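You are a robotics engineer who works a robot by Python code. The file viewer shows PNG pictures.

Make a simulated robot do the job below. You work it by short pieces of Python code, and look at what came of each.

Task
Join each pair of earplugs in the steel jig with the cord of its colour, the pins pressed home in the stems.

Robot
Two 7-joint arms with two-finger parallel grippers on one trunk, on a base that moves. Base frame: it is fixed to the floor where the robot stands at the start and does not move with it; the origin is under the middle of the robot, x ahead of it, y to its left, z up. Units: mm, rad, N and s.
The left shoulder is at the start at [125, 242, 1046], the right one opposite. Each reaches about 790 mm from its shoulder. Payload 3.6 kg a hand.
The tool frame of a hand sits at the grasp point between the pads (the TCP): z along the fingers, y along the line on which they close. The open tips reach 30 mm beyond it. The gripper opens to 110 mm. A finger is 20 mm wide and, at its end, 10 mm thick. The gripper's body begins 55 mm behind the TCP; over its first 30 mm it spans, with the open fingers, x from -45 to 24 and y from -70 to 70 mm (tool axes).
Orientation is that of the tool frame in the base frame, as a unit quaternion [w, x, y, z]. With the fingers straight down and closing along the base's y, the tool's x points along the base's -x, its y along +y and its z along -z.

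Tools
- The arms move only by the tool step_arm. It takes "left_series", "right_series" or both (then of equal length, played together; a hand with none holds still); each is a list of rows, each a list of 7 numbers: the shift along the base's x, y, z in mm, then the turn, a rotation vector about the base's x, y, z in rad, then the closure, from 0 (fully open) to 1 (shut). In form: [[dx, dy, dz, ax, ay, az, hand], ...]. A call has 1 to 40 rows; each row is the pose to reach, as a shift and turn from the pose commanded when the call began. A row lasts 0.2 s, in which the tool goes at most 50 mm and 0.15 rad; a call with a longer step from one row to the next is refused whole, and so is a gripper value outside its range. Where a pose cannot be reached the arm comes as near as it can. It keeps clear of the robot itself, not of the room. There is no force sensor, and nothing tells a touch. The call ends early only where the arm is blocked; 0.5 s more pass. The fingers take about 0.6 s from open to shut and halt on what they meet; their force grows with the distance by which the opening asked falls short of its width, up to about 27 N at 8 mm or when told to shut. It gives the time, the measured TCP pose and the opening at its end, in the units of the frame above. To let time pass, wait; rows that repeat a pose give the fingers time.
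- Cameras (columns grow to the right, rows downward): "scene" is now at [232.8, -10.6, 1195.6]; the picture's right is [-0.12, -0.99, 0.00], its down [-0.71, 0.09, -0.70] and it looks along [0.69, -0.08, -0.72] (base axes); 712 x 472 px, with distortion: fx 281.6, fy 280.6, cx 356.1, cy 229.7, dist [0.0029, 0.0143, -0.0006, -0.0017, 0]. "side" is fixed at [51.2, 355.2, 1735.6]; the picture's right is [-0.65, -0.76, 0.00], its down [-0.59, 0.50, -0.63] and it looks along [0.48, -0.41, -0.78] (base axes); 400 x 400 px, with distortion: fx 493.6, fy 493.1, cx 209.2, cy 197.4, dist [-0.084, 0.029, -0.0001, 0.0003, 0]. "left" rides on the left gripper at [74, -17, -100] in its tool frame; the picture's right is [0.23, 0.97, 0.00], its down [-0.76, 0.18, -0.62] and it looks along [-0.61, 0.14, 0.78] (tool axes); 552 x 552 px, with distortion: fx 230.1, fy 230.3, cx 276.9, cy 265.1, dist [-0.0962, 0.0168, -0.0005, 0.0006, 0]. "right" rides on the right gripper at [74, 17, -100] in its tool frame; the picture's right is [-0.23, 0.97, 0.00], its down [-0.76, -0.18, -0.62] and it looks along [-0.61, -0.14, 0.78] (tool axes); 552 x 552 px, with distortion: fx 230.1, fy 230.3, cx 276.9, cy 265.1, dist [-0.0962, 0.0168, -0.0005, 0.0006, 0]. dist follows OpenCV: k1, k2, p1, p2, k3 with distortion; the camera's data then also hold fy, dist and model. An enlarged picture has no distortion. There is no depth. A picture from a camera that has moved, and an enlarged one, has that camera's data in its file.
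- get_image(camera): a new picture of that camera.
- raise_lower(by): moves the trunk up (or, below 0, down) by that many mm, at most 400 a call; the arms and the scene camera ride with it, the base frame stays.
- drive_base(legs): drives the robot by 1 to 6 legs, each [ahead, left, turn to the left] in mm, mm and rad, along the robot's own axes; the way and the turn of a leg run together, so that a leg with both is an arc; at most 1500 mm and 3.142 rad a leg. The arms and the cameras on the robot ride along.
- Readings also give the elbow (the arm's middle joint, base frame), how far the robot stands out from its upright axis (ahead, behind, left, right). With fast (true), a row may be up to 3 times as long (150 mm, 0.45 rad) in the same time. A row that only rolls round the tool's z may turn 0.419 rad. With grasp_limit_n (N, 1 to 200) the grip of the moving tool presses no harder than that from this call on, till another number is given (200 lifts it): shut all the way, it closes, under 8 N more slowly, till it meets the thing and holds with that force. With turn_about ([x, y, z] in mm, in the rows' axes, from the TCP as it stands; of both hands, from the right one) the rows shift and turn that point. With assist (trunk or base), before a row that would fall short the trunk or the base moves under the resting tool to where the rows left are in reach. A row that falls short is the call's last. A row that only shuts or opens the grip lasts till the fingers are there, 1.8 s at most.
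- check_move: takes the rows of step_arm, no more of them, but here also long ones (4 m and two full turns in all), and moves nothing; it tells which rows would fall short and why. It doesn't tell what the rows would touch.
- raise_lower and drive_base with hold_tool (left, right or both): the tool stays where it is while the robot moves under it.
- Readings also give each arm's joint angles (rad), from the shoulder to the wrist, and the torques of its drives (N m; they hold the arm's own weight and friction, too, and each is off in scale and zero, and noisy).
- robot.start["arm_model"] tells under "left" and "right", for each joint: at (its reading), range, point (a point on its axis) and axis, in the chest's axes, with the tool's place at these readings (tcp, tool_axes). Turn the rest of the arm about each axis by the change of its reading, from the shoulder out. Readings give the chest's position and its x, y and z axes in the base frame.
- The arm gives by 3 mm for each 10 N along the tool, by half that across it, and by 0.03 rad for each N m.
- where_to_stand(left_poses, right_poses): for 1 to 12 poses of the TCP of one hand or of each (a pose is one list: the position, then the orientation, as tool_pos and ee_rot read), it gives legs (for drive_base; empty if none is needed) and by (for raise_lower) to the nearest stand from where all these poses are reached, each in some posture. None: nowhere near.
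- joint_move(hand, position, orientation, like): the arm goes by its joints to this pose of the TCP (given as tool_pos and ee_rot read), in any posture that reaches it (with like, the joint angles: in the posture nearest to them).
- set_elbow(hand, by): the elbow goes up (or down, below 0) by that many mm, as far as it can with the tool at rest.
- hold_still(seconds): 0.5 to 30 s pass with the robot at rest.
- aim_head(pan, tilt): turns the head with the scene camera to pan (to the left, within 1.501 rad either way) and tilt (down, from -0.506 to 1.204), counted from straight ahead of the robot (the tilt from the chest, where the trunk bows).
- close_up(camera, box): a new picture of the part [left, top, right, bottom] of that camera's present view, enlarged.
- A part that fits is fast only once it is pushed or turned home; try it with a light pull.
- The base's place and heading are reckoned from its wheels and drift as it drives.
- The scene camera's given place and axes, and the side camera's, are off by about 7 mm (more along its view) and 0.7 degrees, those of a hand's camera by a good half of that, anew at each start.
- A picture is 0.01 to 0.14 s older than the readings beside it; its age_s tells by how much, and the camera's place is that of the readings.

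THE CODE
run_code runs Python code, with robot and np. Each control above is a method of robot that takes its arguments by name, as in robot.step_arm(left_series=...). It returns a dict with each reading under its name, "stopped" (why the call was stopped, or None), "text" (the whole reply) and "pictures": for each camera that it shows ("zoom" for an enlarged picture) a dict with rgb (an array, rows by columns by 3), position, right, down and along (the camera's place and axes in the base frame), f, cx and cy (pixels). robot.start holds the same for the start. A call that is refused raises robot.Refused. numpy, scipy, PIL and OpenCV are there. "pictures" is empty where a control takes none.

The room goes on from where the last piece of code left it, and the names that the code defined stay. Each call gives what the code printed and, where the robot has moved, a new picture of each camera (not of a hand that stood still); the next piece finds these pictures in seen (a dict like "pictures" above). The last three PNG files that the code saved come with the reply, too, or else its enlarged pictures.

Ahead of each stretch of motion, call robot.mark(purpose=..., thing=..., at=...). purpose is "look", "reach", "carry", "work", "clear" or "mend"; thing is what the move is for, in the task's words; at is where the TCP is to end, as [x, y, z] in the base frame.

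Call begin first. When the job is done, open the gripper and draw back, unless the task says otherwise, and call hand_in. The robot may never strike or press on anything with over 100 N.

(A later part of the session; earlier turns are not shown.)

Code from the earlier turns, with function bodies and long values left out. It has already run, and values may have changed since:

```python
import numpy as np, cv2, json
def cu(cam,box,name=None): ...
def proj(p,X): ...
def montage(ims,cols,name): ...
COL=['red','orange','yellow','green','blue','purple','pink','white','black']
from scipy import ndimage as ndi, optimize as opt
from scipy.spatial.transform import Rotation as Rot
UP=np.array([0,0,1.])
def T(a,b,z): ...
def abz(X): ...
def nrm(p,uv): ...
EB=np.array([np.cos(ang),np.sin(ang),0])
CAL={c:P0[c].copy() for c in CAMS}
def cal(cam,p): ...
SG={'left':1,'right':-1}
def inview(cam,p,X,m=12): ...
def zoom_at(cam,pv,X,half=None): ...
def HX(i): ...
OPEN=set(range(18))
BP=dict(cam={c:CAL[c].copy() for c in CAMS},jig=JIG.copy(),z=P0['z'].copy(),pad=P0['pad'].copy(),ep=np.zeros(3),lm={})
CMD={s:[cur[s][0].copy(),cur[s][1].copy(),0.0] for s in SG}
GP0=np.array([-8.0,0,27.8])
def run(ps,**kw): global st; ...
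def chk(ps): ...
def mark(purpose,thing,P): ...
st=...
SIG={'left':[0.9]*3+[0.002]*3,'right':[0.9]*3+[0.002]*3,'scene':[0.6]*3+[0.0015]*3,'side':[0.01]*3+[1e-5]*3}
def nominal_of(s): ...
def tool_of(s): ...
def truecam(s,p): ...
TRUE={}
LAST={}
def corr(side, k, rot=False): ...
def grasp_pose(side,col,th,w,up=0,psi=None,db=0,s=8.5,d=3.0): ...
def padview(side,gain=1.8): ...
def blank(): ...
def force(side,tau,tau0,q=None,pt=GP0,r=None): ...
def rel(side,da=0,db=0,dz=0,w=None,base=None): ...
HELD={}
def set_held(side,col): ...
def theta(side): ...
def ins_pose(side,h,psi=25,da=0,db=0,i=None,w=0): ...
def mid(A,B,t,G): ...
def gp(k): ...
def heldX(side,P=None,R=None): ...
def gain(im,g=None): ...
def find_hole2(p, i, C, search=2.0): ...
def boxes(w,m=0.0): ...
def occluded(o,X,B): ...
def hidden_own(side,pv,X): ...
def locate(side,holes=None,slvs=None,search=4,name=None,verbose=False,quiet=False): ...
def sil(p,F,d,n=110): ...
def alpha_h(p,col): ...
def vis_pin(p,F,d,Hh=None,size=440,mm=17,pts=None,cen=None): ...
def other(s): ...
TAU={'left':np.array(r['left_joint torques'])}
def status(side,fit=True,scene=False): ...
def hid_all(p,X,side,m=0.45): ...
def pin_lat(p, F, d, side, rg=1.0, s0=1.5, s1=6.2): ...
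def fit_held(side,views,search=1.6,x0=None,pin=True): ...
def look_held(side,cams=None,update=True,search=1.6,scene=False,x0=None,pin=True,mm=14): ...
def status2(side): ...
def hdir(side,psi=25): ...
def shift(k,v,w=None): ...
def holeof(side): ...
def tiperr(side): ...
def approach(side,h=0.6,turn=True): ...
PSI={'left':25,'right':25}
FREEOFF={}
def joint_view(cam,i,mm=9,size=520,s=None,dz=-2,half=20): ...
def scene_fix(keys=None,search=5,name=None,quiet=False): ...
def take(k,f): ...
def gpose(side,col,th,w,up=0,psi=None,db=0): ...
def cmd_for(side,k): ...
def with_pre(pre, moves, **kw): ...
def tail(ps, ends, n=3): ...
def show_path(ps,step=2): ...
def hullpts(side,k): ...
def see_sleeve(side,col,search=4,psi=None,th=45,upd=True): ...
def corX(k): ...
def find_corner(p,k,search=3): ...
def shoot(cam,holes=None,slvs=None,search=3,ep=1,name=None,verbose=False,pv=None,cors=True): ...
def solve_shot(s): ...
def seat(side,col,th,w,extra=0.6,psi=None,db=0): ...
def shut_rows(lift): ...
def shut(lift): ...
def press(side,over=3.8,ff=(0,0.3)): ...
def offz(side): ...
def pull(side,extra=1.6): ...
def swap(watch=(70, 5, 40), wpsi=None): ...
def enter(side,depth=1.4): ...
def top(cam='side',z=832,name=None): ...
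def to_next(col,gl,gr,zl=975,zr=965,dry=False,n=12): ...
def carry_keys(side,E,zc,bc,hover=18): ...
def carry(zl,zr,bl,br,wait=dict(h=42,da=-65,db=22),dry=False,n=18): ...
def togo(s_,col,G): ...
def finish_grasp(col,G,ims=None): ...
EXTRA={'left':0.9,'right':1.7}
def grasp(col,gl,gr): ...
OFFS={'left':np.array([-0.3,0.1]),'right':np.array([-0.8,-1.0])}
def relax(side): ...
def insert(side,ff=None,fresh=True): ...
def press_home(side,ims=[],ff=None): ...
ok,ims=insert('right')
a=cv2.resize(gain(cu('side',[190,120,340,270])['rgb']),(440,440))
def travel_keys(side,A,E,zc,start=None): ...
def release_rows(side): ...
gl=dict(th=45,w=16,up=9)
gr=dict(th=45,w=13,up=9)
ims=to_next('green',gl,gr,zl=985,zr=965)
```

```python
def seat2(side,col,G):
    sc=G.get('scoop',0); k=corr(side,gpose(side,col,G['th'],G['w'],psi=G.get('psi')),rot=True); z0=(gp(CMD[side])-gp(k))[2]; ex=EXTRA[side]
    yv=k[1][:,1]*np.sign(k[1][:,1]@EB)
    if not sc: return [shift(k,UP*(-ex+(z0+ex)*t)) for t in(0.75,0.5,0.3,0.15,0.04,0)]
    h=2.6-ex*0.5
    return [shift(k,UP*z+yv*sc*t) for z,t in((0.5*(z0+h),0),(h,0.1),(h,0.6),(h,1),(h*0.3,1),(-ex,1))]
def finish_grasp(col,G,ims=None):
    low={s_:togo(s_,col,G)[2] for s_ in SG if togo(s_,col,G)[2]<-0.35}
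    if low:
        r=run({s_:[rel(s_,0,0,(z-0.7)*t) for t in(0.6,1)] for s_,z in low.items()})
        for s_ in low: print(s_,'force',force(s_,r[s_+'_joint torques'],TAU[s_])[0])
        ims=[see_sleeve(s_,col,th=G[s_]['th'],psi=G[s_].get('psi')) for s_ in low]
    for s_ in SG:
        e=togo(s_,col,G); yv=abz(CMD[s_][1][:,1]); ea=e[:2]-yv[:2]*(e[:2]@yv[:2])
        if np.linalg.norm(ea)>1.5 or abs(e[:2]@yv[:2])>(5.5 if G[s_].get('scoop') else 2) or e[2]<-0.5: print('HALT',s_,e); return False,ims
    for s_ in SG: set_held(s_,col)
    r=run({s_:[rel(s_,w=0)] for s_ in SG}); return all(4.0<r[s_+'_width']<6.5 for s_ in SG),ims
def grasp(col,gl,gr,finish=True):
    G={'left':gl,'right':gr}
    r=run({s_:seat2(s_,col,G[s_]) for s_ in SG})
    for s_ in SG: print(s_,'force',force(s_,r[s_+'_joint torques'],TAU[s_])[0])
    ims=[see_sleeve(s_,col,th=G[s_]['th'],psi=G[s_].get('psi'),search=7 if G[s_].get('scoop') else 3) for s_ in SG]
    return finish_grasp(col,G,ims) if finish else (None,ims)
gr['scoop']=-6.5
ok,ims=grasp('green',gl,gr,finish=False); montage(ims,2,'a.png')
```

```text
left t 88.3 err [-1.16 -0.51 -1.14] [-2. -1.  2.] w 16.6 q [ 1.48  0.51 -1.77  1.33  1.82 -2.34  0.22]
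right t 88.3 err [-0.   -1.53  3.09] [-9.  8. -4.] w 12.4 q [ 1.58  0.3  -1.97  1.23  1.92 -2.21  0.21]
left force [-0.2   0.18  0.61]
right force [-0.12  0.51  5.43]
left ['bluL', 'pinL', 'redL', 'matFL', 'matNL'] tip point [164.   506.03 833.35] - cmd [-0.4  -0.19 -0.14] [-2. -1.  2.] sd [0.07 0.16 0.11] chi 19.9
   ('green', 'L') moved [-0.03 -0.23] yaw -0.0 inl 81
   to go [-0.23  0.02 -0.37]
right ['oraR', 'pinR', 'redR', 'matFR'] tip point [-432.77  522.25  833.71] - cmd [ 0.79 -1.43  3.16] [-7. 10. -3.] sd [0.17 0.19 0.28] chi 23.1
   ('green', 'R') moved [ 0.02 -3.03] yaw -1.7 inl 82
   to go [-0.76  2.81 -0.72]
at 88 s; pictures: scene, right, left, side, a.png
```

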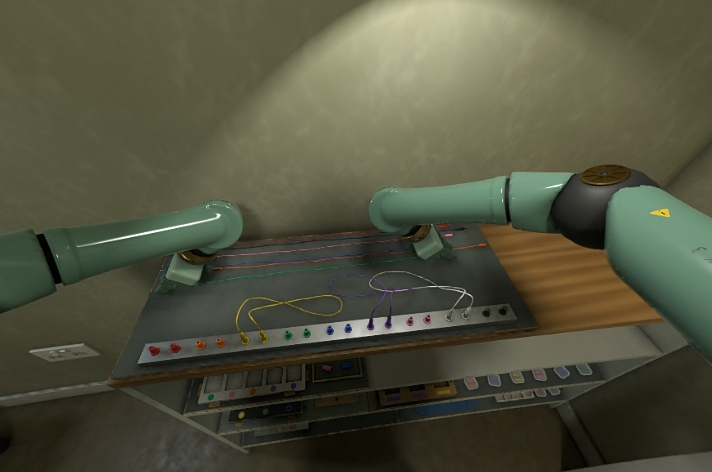

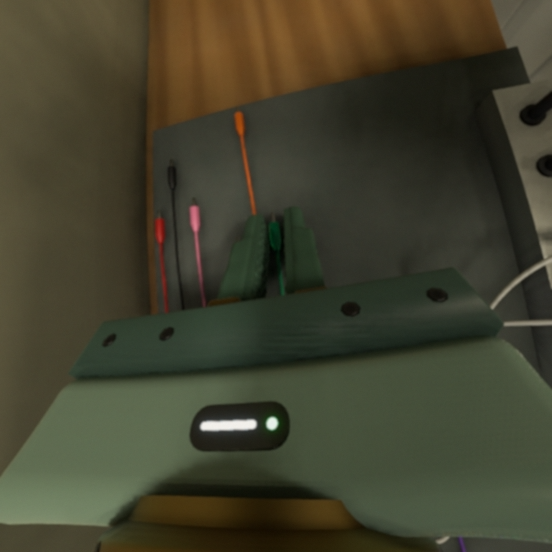

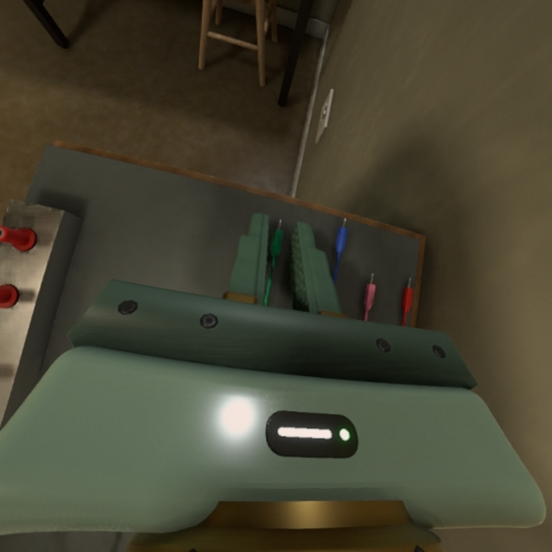

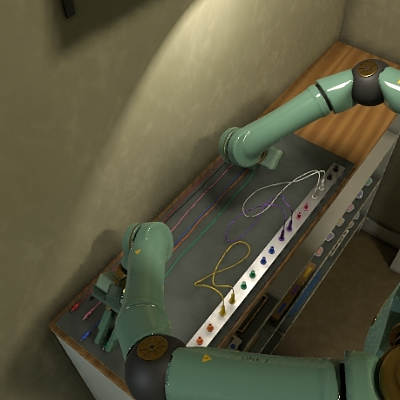

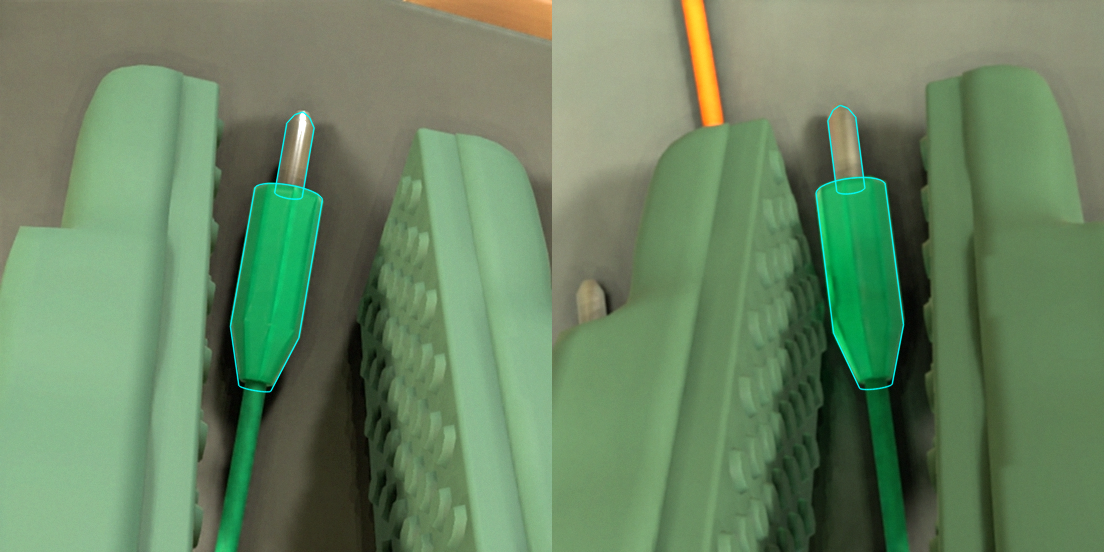

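```python
for s_ in SG: set_held(s_,'green')
a=rel('left',0,0,-0.9); b=tuple(CMD['right'])
r=run({'left':[a,shift(a,[0,0,0],0)],'right':[b,shift(b,[0,0,0],0)]})
PSI={'left':36,'right':25}
ims=carry(975,975,490,510,wait=dict(h=85,da=-65,db=10))
if ims: montage(ims,4,'a.png')
```

```text
left held F [-1.93  0.   34.33] theta 45.2
right held F [-1.45  0.   35.37] theta 45.4
left t 89.1 err [-1.36 -0.55 -0.54] [-2. -1.  2.] w 5.2 q [ 1.48  0.51 -1.77  1.33  1.82 -2.34  0.22]
right t 89.1 err [ 0.05 -1.31  3.09] [-10.  10.  -2.] w 5.0 q [ 1.58  0.3  -1.97  1.23  1.92 -2.21  0.21]
23 every row is in reach max b {'left': np.float64(566.3), 'right': np.float64(578.9)} span grows by 0.0
left t 94.2 err [ 0.73 -1.52 -1.42] [-2.  3.  4.] w 5.2 q [ 0.89  0.99 -1.26  2.4   0.92 -1.04  0.77]
right t 94.2 err [ 1.55 -4.17 -0.09] [-1. 11. -7.] w 5.0 q [ 1.32  0.78 -1.38  2.36  1.27 -1.16  0.81]
left [3, 7, 8, 9] tip point [-83.65 364.36 883.33] - cmd [ 1.27 -0.58 -1.04] [-4.  2.  4.] sd [0.05 0.12 0.07] chi 1.4
right [7, 8, 9] tip point [-181.61  373.2   965.9 ] - cmd [ 1.34 -2.62  0.94] [-1. 12. -9.] sd [0.22 0.22 0.3 ] chi 2.1
left in hand: along 0.07 out 0.10 y 0.03 pitch 0.008 yaw 0.001 pts [6, 77] pin [(np.float64(-0.05), 1, 0.2), (np.float64(0.01), 2, 0.35)]
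   tip - hole [ 2.02 -0.76  3.39] lean (a,b) [ 9. -3.] theta 44.8
right in hand: along 0.41 out 0.14 y -0.04 pitch 0.027 yaw -0.005 pts [6, 0] pin [(np.float64(-0.06), 1, 0.18), None]
   tip - hole [-63.9    8.08  84.54] lean (a,b) [-24. -10.] theta 45.4
at 94 s; pictures: scene, right, left, side, a.png
```

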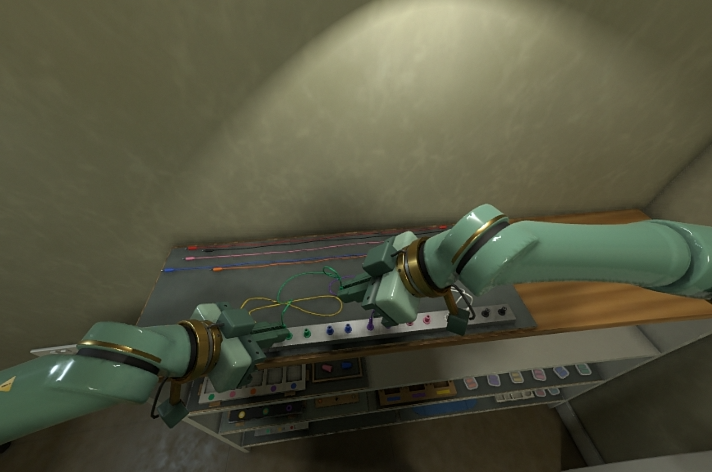

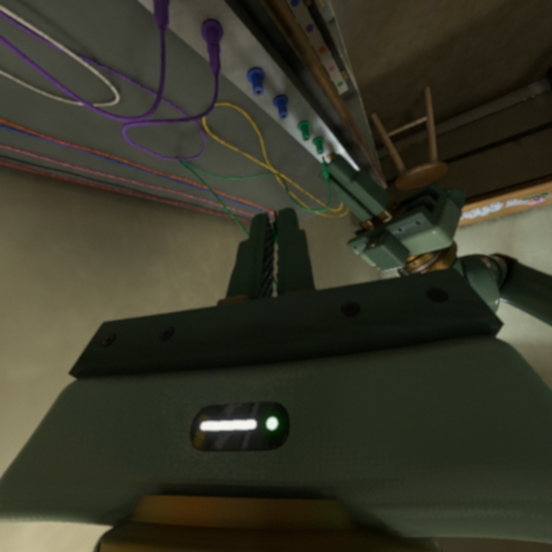

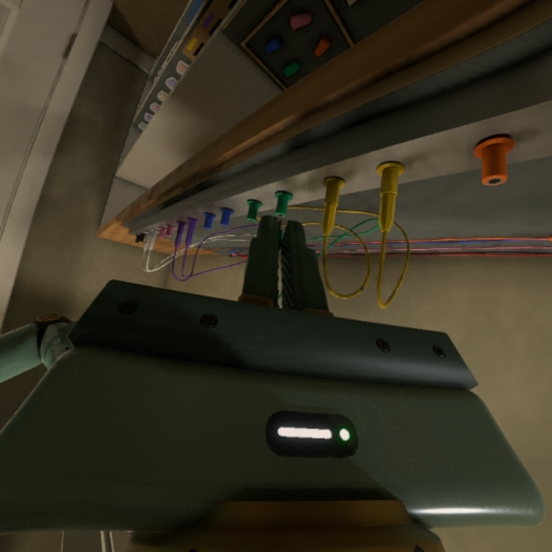

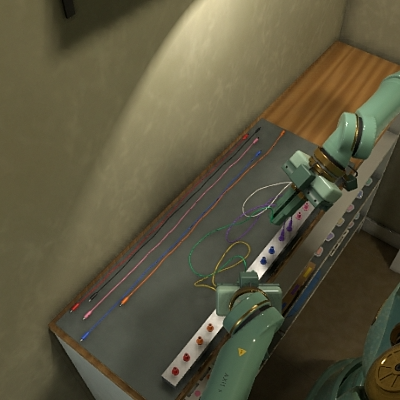

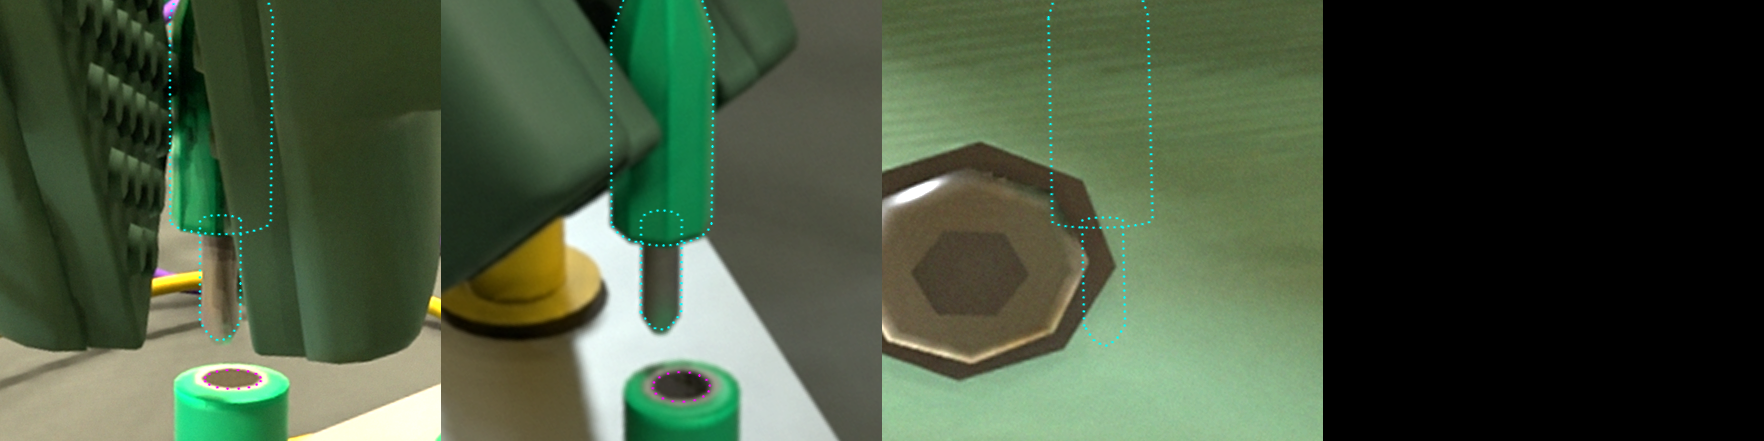

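```python
def swap(watch=(70,-10,95)):
    OPEN.discard(holeof('left')); pre=release_rows('left'); o=pre[-1]; hd=hdir('left',PSI['left'])
    K=[shift(o,hd*11+UP*14),shift(o,hd*32+UP*55),shift(o,T(*watch))]
    E=ins_pose('right',3.5,psi=PSI['right']); Ec=corr('right',E,rot=True); Ec=shift(Ec,T(*(offz('right')-np.r_[OFFS['right'],1.3])))
    ps=tail(with_pre({'left':pre},{'left':K,'right':[shift(Ec,T(-12,2,52)),shift(Ec,UP*14)]},n=7),{'left':K[-1],'right':Ec})
    t=chk(ps)
    if 'every row' not in t: print('NOT MOVED',t); return None
    mark('carry','right pin of the %s cord'%HELD['right']['col'],Ec[0]); r=run(ps); TAU['right']=np.array(r['right_joint torques']); HELD.pop('left')
    return status('right')
def save(ims,n=5): montage([cv2.resize(i,(330,330)) for i in ims],n,'a.png')
ok,ims=insert('left'); print(ok)
if ok: ims=ims[1:]+(swap() or [])
save(ims)
```

```text
left t 95.2 err [-1.33 -0.51  0.38] [-2. -2. -0.] w 5.2 q [ 0.87  0.99 -1.26  2.38  0.9  -1.03  0.76]
   force [ 0.05 -1.66  3.58]
left [3, 7, 8, 9] tip point [-85.16 364.66 878.6 ] - cmd [ 0.52 -0.49 -0.08] [-4. -2.  3.] sd [0.05 0.12 0.06] chi 1.0
right [7, 8, 9] tip point [-181.83  373.12  965.97] - cmd [ 1.12 -2.71  1.02] [ -1.  12. -10.] sd [0.22 0.22 0.3 ] chi 2.6
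left in hand: along 0.04 out -0.07 y 0.00 pitch 0.001 yaw 0.001 pts [6, 78] pin [(np.float64(-0.05), 1, 0.23), (np.float64(0.01), 2, 0.29)]
   tip - hole [ 0.41 -0.42 -1.39] lean (a,b) [ 6. -4.] theta 44.7
left t 96.6 err [-0.38 -0.8   4.19] [-9. -7. -1.] w 5.2 q [ 0.85  0.98 -1.27  2.37  0.86 -1.    0.74]
   force [ 3.18 -3.55 13.68]
left [3, 7] tip point [-85.36 365.13 871.19] - cmd [ 0.73 -0.63  3.83] [-12.  -7.   1.] sd [0.05 0.12 0.07] chi 3.6
   tip - hole [ 0.12  0.19 -8.79]
   deflection 4.21
left t 97.5 err [ 0.22 -1.18 -1.22] [4. 6. 1.] w 5.2 q [ 0.87  0.98 -1.27  2.37  0.89 -1.03  0.76]
left [3] tip point [-85.48 365.46 871.52] - cmd [ 0.61 -0.3  -3.05] [2. 7. 3.] sd [0.06 0.55 0.27] chi 0.5
   tip - hole [ 0.24  0.28 -8.47]
   pull force [ 0.56 -2.59 -3.2 ] rose by 0.33
True
NOT MOVED left hand would fall short: row 6, 7, 8, 9, 10, 11, 12 (row 6: joint 4 at its end (1 is at the shoulder); short by 21.0 mm and 0.0 rad; the last pose is in reach with the trunk moved by 50.0 mm; with assist the robot looks for a place from which the rows are in reach)
at 97 s; pictures: scene, left, side, a.png
```

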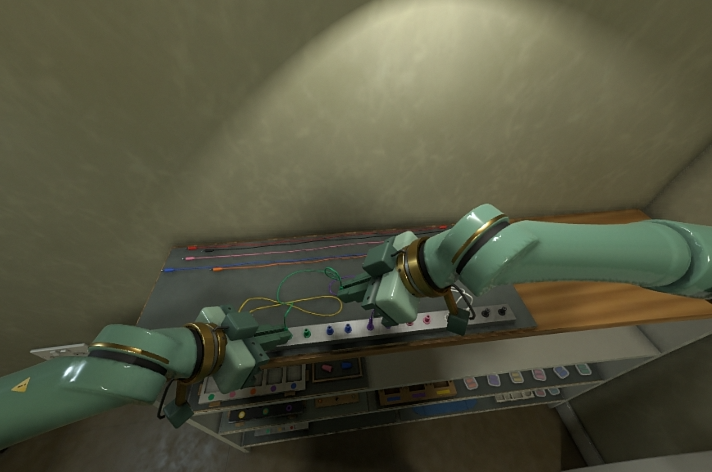

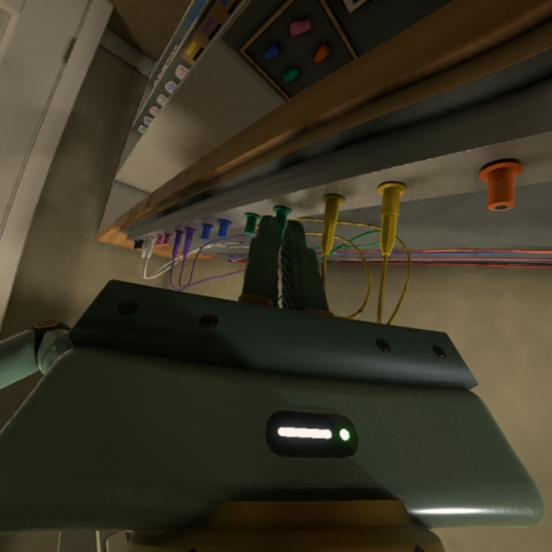

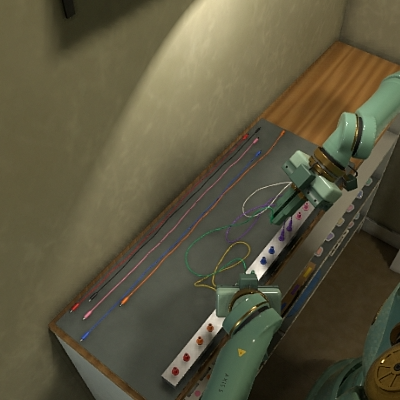

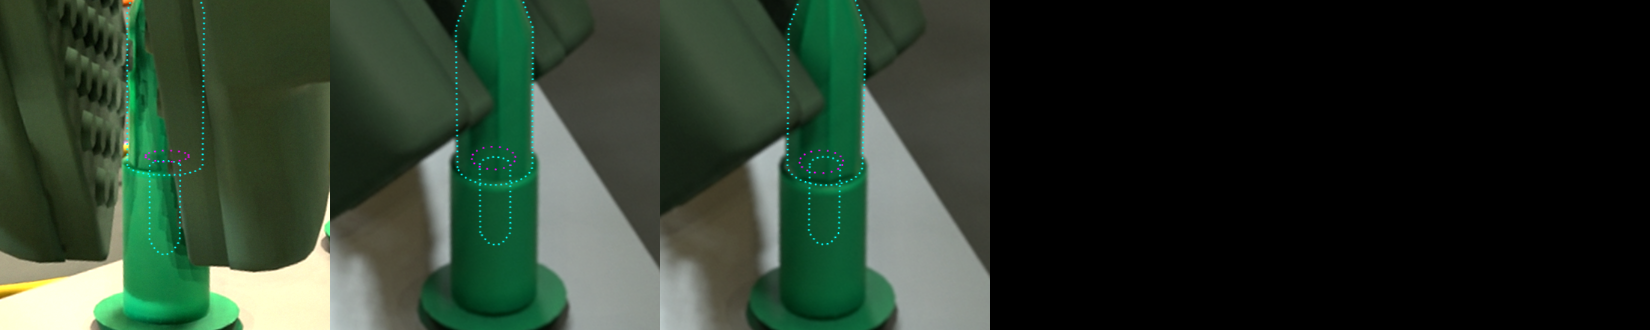

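```python
ims=[joint_view('right',6,5,400,dz=0),joint_view('left',6,5,400,dz=0),joint_view('left',5,5,400,dz=0),joint_view('left',4,5,400,dz=0),joint_view('left',10,5,400,dz=0),joint_view('left',11,5,400,dz=0),joint_view('right',10,5,400,dz=0),joint_view('left',14,5,400,dz=0)]
montage(ims,4,'a.png')
```

```text
at 97 s; pictures: a.png
```

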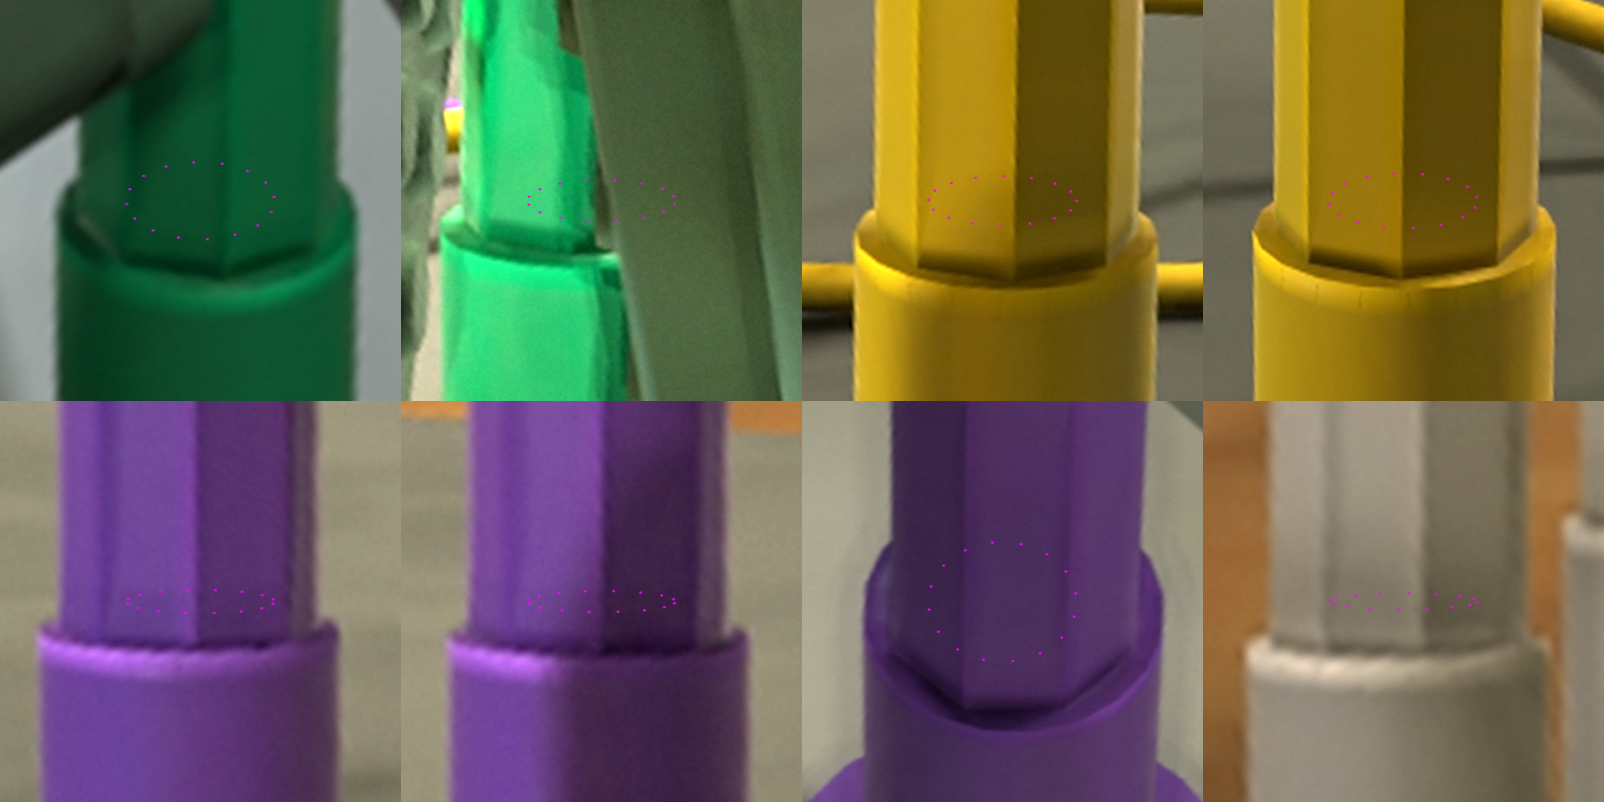

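```python
def release_rows(side,reseat=True):
    z=offz(side)[2]-FREEOFF[side]+min(0,-8.7-tiperr(side)[2]); n0=rel(side,0,0,z+0.8)
    return ([rel(side,0,0,z*0.6),rel(side,0,0,z-2.2),rel(side,0,0,z-2.2)] if reseat else [])+[n0,shift(n0,[0,0,0],12)]
def yawed(k,side,dpsi,v):
    R=Rot.from_rotvec(-SG[side]*(-np.radians(dpsi))*UP*-1).as_matrix()@k[1]; return (gp(k)+np.array(v)-R@GP0,R,k[2])
def psi_of(side,R): h=-abz(R[:,2]); return np.degrees(np.arctan2(-h[1],SG[side]*h[0]))
def to_psi(k,side,psi,v):
    for sg in(1,-1):
        R=Rot.from_rotvec(sg*np.radians(psi-psi_of(side,k[1]))*UP).as_matrix()@k[1]
        if abs(psi_of(side,R)-psi)<0.1: return (gp(k)+np.array(v)-R@GP0,R,k[2])
def swap(watch=(70,10,95),wpsi=24,reseat=True):
    OPEN.discard(holeof('left')); pre=release_rows('left',reseat); o=pre[-1]; hd=hdir('left',PSI['left'])
    K=[shift(o,hd*10+UP*14),to_psi(o,'left',(PSI['left']+wpsi)/2,hd*16+UP*55),to_psi(o,'left',wpsi,T(*watch))]
    E=ins_pose('right',3.5,psi=PSI['right']); Ec=corr('right',E,rot=True); Ec=shift(Ec,T(*(offz('right')-np.r_[OFFS['right'],1.3])))
    ps=tail(with_pre({'left':pre},{'left':K,'right':[shift(Ec,T(-12,2,52)),shift(Ec,UP*14)]},n=7),{'left':K[-1],'right':Ec})
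    t=chk(ps)
    if 'every row' not in t: print('NOT MOVED',t); return None
    mark('carry','right pin of the %s cord'%HELD['right']['col'],Ec[0]); r=run(ps); TAU['right']=np.array(r['right_joint torques']); HELD.pop('left')
    return status('right')
ims=swap()
if ims: save(ims+[joint_view('left',6,5,400,dz=0),joint_view('right',6,5,400,dz=0)])
```

```text
left t 101.4 err [-0.15  0.42 -0.11] [-2.  5.  6.] w 12.3 q [ 1.15  1.28 -1.17  2.36  1.7  -0.94  0.1 ]
right t 101.4 err [-1.84 -3.02  2.08] [-0. 11. -4.] w 5.0 q [ 1.12  0.55 -1.48  2.19  0.96 -1.15  0.86]
right [8, 9] tip point [-118.9   363.59  884.94] - cmd [-1.45 -2.34  1.79] [-2. 14. -8.] sd [0.17 0.22 0.16] chi 1.5
left [2, 3] tip point [-15.58 376.27 967.94] - cmd [0.51 0.51 0.47] [0. 4. 5.] sd [0.16 0.21 0.24] chi 3.2
right in hand: along 0.20 out 0.87 y 0.02 pitch 0.020 yaw -0.007 pts [7, 77] pin [(np.float64(-0.03), 1, 0.13), (np.float64(-0.03), 2, 0.15)]
   tip - hole [-1.74 -1.75  3.8 ] lean (a,b) [-19.  -1.] theta 44.3
at 101 s; pictures: scene, right, left, side, a.png
```

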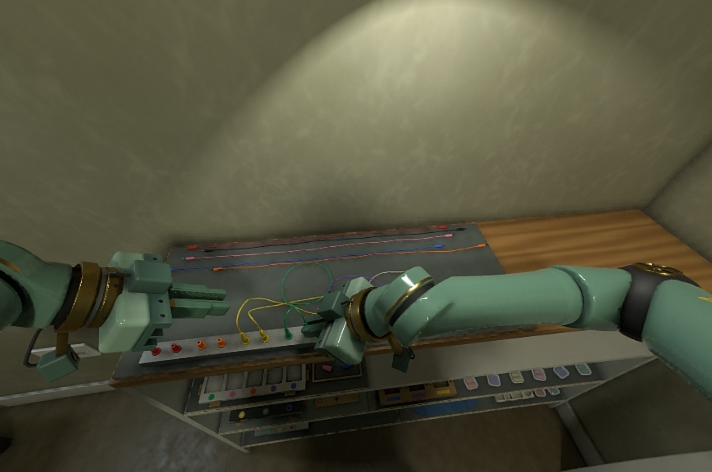

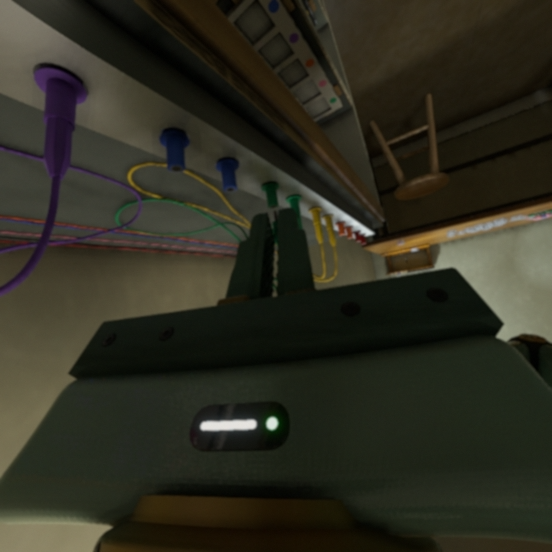

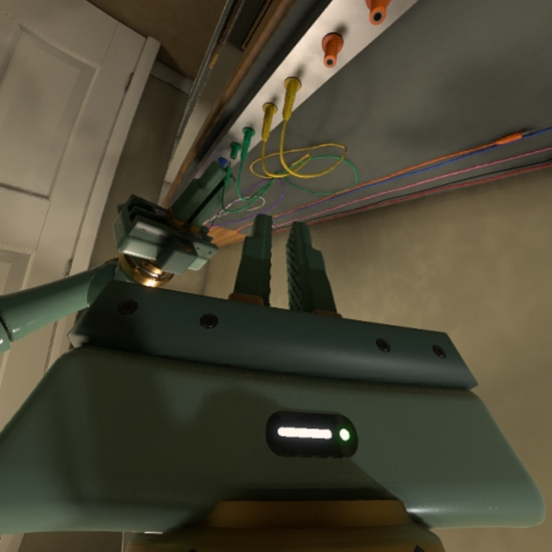

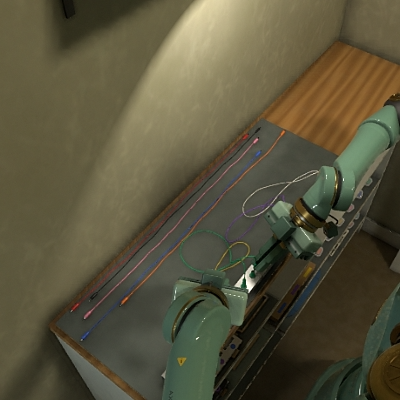

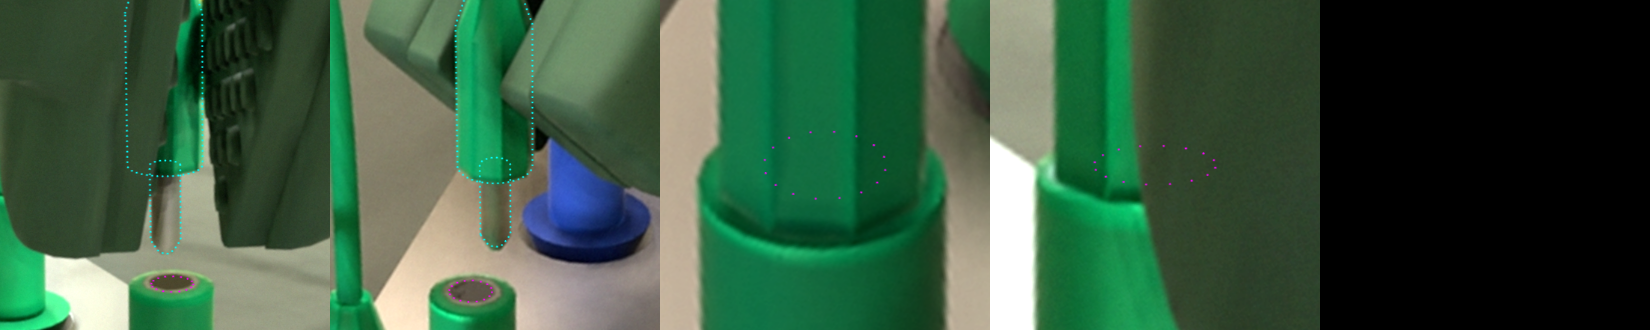

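```python
DONE=[4,5,10,11,14,15,6]
def finX(i): return HX(i)+UP*13.4
def fit_vert(p,col,F,search=2.5):
    d=-UP; v=F+UP*10-p['position']; v/=np.linalg.norm(v); e1=np.cross(v,UP); e1/=np.linalg.norm(e1); e2=np.cross(e1,v); a=alpha_h(p,col); x=np.zeros(2)
    ppm=p['f']/((F-p['position'])@p['along'])
    def pts_(F):
        Q,N,X3=sil(p,F,d,130); s=(X3-F)@UP; k=(s>3)&(np.linalg.norm(Q-proj(p,F+UP*19),axis=1)>1.35*ppm); return Q[k],N[k],s[k]
    Q,N,s=pts_(F); best=None; gy,gx=np.gradient(cv2.GaussianBlur(a,(0,0),0.12*ppm)); w=np.where(s>13.5,2.5,1.0); p0=proj(p,F+UP*12); J=np.stack([proj(p,F+UP*12+e1)-p0,proj(p,F+UP*12+e2)-p0],1)
    gs=np.arange(-search,search+.01,0.15); O=np.stack(np.meshgrid(gs,gs),-1).reshape(-1,2); QQ=Q[None]+(O@J.T)[:,None]
    g=-(ndi.map_coordinates(gx,[QQ[...,1],QQ[...,0]],order=1)*N[:,0]+ndi.map_coordinates(gy,[QQ[...,1],QQ[...,0]],order=1)*N[:,1])
    x=O[((np.sign(g)*np.sqrt(np.abs(g)))*w).sum(1).argmax()].copy()
    for rg in(0.5,0.35):
        F2=F+x[0]*e1+x[1]*e2; Q,N,s=pts_(F2); t=np.arange(-rg*ppm-1,rg*ppm+1.01,0.25)
        pr=ndi.map_coordinates(a,[Q[:,1:]+N[:,1:]*t,Q[:,:1]+N[:,:1]*t],order=1,mode='nearest'); g=-ndi.gaussian_filter1d(pr,3,axis=1,order=1); j=g.argmax(1); k=(j>0)&(j<len(t)-1)&(g.max(1)>0)
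        if k.sum()<20: return None
        f=opt.least_squares(lambda q:(t[j][k]-N[k]@(J@q[:2]))/ppm-q[2]*(s[k]<13.5)+0.05,[0,0,0],loss='cauchy',f_scale=0.08); x=x+f.x[:2]
    inl=np.abs(f.fun)<0.15; tp=(inl&(s[k]>13.5)).sum()/max(1,(s>13.5).sum())
    return dict(F=F+x[0]*e1+x[1]*e2,x=x,inl=inl.sum()/len(Q),taper=tp,bias=f.x[2])
_shoot2=shoot
def shoot(cam,holes=None,slvs=None,search=3,ep=1,name=None,verbose=False,pv=None,cors=True):
    s=_shoot2(cam,holes,slvs,search,ep,name,verbose,pv,cors); pv=s['pv']; pc=cal(cam,pv); nh=sum(o[0][0] in('hole','slv') for o in s['obs'])
    if cam in SG and nh<5:
        cand=[i for i in DONE if COL[i//2]!='black' and inview(cam,pc,finX(i),25) and not any(hidden_own(cam,pv,finX(i)+UP*z) for z in(-10,5))]
        cand=[i for i in sorted(cand,key=lambda i:np.linalg.norm(finX(i)-pc['position'])) if np.linalg.norm(finX(i)-pc['position'])<300 and abs(pc['position'][2]-finX(i)[2])<0.75*np.linalg.norm(finX(i)-pc['position'])][:5]
        for i in cand:
            X=finX(i); dist=np.linalg.norm(X-pc['position']); p=cal(cam,zoom_at(cam,pv,X-UP*4,44)); f=fit_vert(p,COL[i//2],X-UP*14,min(search,3))
            ok=f is not None and f['inl']>0.7 and f['taper']>0.6 and abs(f['bias'])<0.3
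            if verbose and f: print(cam,'fin',i,f['x'],round(f['inl'],2),round(f['taper'],2),round(f['bias'],2),ok)
            if ok: s['obs'].append((('fin',i),nrm(p,proj(p,f['F']+UP*14)),np.array([0.45,0.22])/dist)); s['used'].append('s%d'%i)
    return s
def solve_shot(s):
    def X_(l): return HX(l[1]) if l[0]=='hole' else finX(l[1]) if l[0]=='fin' else np.r_[BP['lm'][l],BP['z'][0 if l[0]=='slv' else 1]]
    X=np.array([X_(o[0]) for o in s['obs']]).reshape(-1,3)
    xy=np.array([o[1] for o in s['obs']]).reshape(-1,2); sg=np.array([o[2]*np.ones(2) for o in s['obs']]).reshape(-1,2); pv=np.array([0,0,125. if s['cam'] in SG else 0]); Rc=Rot.from_rotvec(CAL[s['cam']][3:]).as_matrix()
    def res(D):
        c=(X-s['pos'])@s['R']; c=(c-pv-D[:3])@Rot.from_rotvec(D[3:]).as_matrix()+pv; c=(c-CAL[s['cam']][:3])@Rc
        e=((c[:,:2]/c[:,2:]-xy)/sg).ravel()
        return np.r_[e/np.sqrt(np.sqrt(1+e*e/4)),D/np.array(SIG[s['cam']])]
    f=opt.least_squares(res,np.zeros(6),x_scale=[1,1,1,.001,.001,.001]); s['dx']=f.x; s['cov']=np.linalg.inv(f.jac.T@f.jac); s['chi']=2*f.cost; s['res']=f.fun[:-6].reshape(-1,2)
    return s
def status(side,scene=False):
    near=holeof(side); F,d=heldX(side); hs=[i for i in range(near-6,near+7) if 0<=i<18 and (i!=near or (F+8*d-HX(near))[2]>2.2)]
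    locate(side,hs,[]); locate(other(side),hs,[])
    return look_held(side,scene=scene,search=1.0)
locate('right',[7,8,9],[],verbose=True); print(LAST['right']['res']); locate('left',[2,3,7],[],verbose=True); print(LAST['left']['res'])
save(look_held('right',search=1.0))
```

```text
right 7 [-0.16 -0.41] 0.41 0.045 0.02 True
right 8 [-0.03 -0.3 ] 0.66 0.035 0.04 True
right 9 [ 0.09 -0.21] 0.59 0.036 0.04 True
right fin 10 [ 0.55 -0.11] 0.76 0.43 0.01 False
right fin 5 [-0.08  0.44] 0.98 1.0 -0.07 True
right fin 4 [-0.46  0.18] 0.9 0.87 0.04 True
right [7, 8, 9, 's5', 's4'] tip point [-118.84  363.69  884.88] - cmd [-1.39 -2.23  1.73] [-2. 14. -8.] sd [0.12 0.15 0.11] chi 4.9
[[-0.38 -0.8 ]
 [ 0.12 -0.2 ]
 [ 0.13  0.42]
 [ 0.39 -0.06]
 [-0.31  1.4 ]]
left 2 [ 0.55 -0.02] 1.11 0.052 0.01 True
left 3 [0.41 0.01] 1.0 0.05 0.01 True
left 7 [0.48 0.38] 0.47 0.067 0.01 True
left fin 4 [ 0.67 -0.6 ] 1.0 1.0 0.03 True
left fin 5 [-0.18 -1.48] 0.6 0.52 0.0 False
left fin 6 [ 0.22 -0.63] 0.98 0.93 -0.13 True
left [2, 3, 7, 's4', 's6'] tip point [-15.49 376.36 968.02] - cmd [0.61 0.6  0.56] [0. 3. 6.] sd [0.07 0.2  0.19] chi 12.2
[[ 0.33 -0.05]
 [-0.63 -0.37]
 [ 0.43 -0.03]
 [ 0.44  2.25]
 [-0.64  1.01]]
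right in hand: along -0.10 out 0.05 y -0.09 pitch -0.004 yaw 0.001 pts [7, 77] pin [(np.float64(0.02), 1, 0.13), (np.float64(-0.02), 2, 0.15)]
   tip - hole [-1.68 -1.57  3.83] lean (a,b) [-14.  -1.] theta 44.5
at 101 s; pictures: a.png
```

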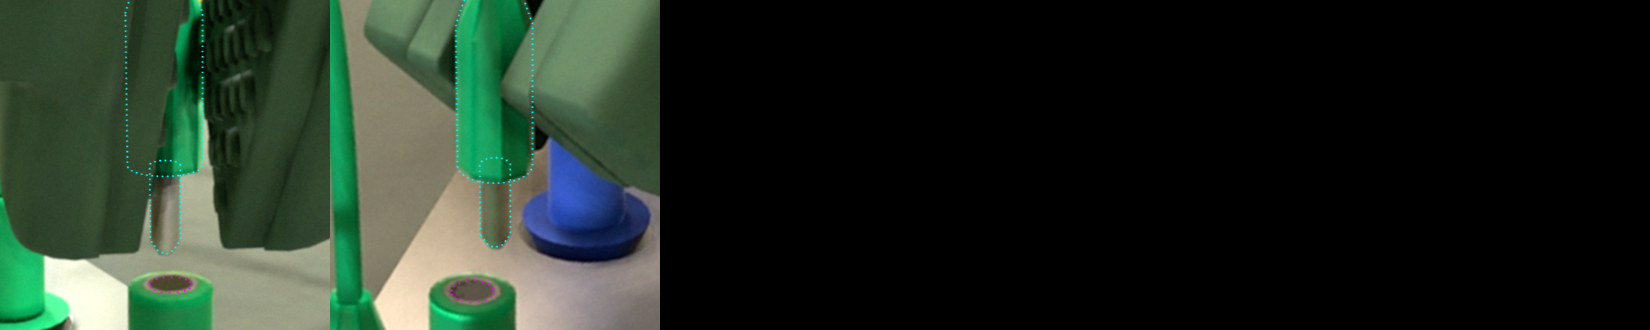

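```python
def finX(i): return HX(i)+UP*13.1
ok,ims=insert('right'); print(ok)
save(ims+[joint_view('left',7,5,400,dz=0)])
```

```text
right t 102.6 err [-0.81 -1.44  0.83] [ 0. 14. -8.] w 5.0 q [ 1.11  0.56 -1.48  2.17  0.93 -1.11  0.84]
   force [-0.32 -1.22  2.53]
right [8, 9, 's5', 's4'] tip point [-117.57  365.42  879.75] - cmd [-1.08 -1.07  2.72] [-2. 14. -7.] sd [0.16 0.2  0.13] chi 3.8
left [2, 3, 's4', 's6'] tip point [-15.5  376.09 968.11] - cmd [0.59 0.33 0.65] [-0.  3.  5.] sd [0.13 0.21 0.21] chi 6.5
right in hand: along 0.13 out -0.06 y 0.09 pitch 0.005 yaw -0.001 pts [7, 77] pin [(np.float64(-0.04), 1, 0.15), (np.float64(-0.02), 2, 0.25)]
   tip - hole [-0.16  0.09 -1.43] lean (a,b) [-5. -1.] theta 44.2
right t 103.9 err [-2.53 -2.29  5.2 ] [-8. 22. -6.] w 5.0 q [ 1.08  0.56 -1.48  2.16  0.9  -1.08  0.83]
   force [-0.84 -0.39 11.88]
right [8, 9, 's5', 's4'] tip point [-117.32  365.36  872.16] - cmd [-0.98 -1.64  6.4 ] [-8. 25. -9.] sd [0.17 0.2  0.12] chi 3.7
   tip - hole [ 0.3   0.16 -9.02]
   deflection 3.98
right t 104.7 err [-0.44 -2.04  0.32] [ 3. 10. -6.] w 5.0 q [ 1.09  0.55 -1.48  2.16  0.92 -1.1   0.83]
right [8, 9, 's5', 's4'] tip point [-117.04  365.58  872.31] - cmd [-0.71 -1.42 -0.43] [ 1. 10. -6.] sd [0.16 0.2  0.12] chi 6.4
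   tip - hole [ 0.3   0.2  -8.87]
   pull force [ 0.61 -0.4  -2.26] rose by 0.15
True
at 105 s; pictures: scene, right, side, a.png
```

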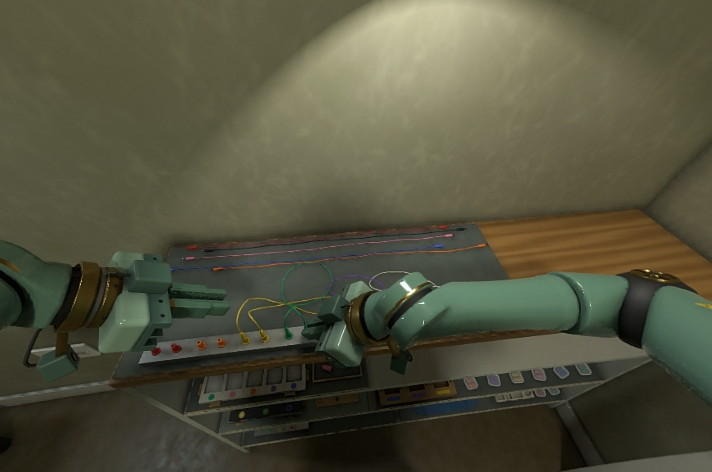

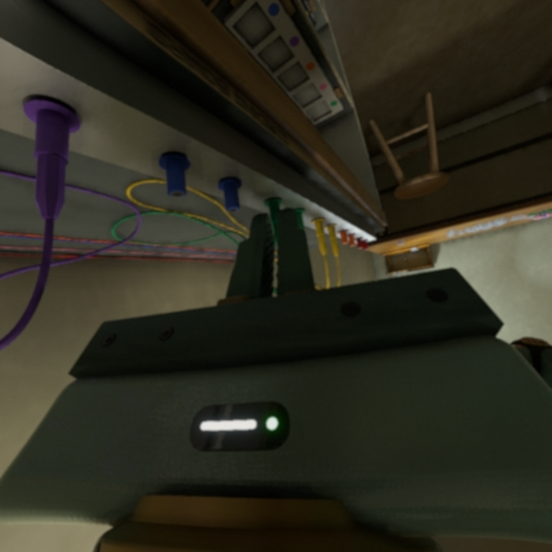

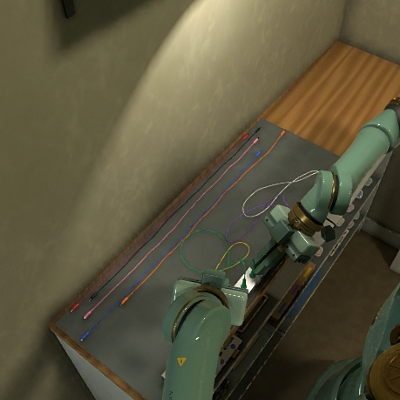

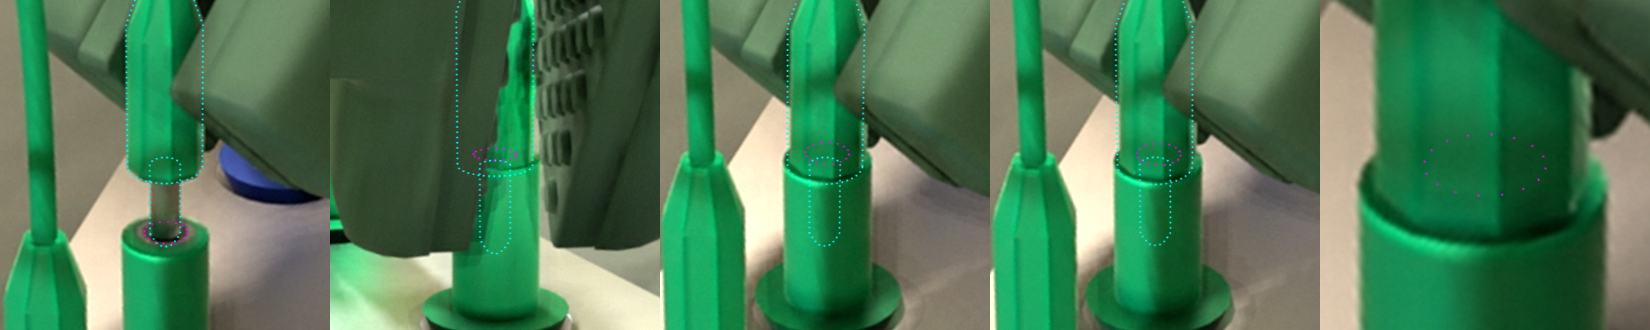

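```python
def to_next(col,gl,gr,zl=975,zr=965,dry=False,n=12,reseat=False):
    EL=cmd_for('left',gpose('left',col,**{k:v for k,v in gl.items() if k!='scoop'})); ER=cmd_for('right',gpose('right',col,**{k:v for k,v in gr.items() if k!='scoop'}))
    pre=release_rows('right',reseat); o=pre[-1]
    KR=travel_keys('right',o,ER,zr,start=shift(o,hdir('right',PSI['right'])*11+UP*14)); KL=travel_keys('left',CMD['left'],EL,zl)
    ps=tail(with_pre({'right':pre},{'left':KL,'right':KR},n=n),{'left':EL,'right':ER}); t=chk(ps)
    mb={s:max(np.array([abz(x) for x in hullpts(s,p)]).max(0)[1] for p in ps[s]).round(1) for s in SG}; print(len(ps['left']),t,'max b',mb)
    if dry or 'every row' not in t or max(mb.values())>629: show_path(ps,3); return None
    OPEN.discard(holeof('right')); DONE.append(holeof('right')); HELD.clear()
    mark('reach','ends of the %s cord'%col,ER[0]); r=run(ps)
    for s_ in SG: TAU[s_]=np.array(r[s_+'_joint torques'])
    return [see_sleeve(s_,col,th=g['th'],psi=g.get('psi')) for s_,g in(('left',gl),('right',gr))]
gl=dict(th=45,w=13,up=9,scoop=-10); gr=dict(th=45,w=16,up=9)
ims=to_next('orange',gl,gr,zl=965,zr=990)
if ims: montage(ims+[cv2.resize(gain(cu('side',[150,170,290,310])['rgb']),(552,552))],3,'a.png')
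```

```text
21 every row is in reach max b {'left': np.float64(597.6), 'right': np.float64(598.0)}
left t 109.6 err [-0.82 -1.53 -0.2 ] [ 3. -3. -0.] w 12.3 q [ 1.51  0.21 -1.81  1.04  1.88 -2.31  0.15]
right t 109.6 err [-1.31 -1.23  2.03] [-4. 18. -1.] w 16.1 q [ 1.54  0.5  -1.84  1.21  1.73 -2.15 -0.02]
left ['bluL', 'pinL', 'redL', 'matFL', 'matNL'] tip point [ 75.25 540.84 841.52] - cmd [-0.4  -0.23 -0.96] [ 3. -3. -0.] sd [0.13 0.19 0.22] chi 12.2
   ('orange', 'L') moved [0.14 0.13] yaw -0.4 inl 58
   to go [ 0.04  0.46 -8.54]
right ['matFR'] tip point [-523.17  541.94  841.66] - cmd [-0.66 -0.18  0.68] [-6. 16.  4.] sd [0.25 0.33 0.5 ] chi 16.1
   ('orange', 'R') moved [ 0.72 -0.63] yaw 3.9 inl 61
   to go [ 1.08 -1.43 -8.68]
at 110 s; pictures: scene, right, left, side, a.png
```

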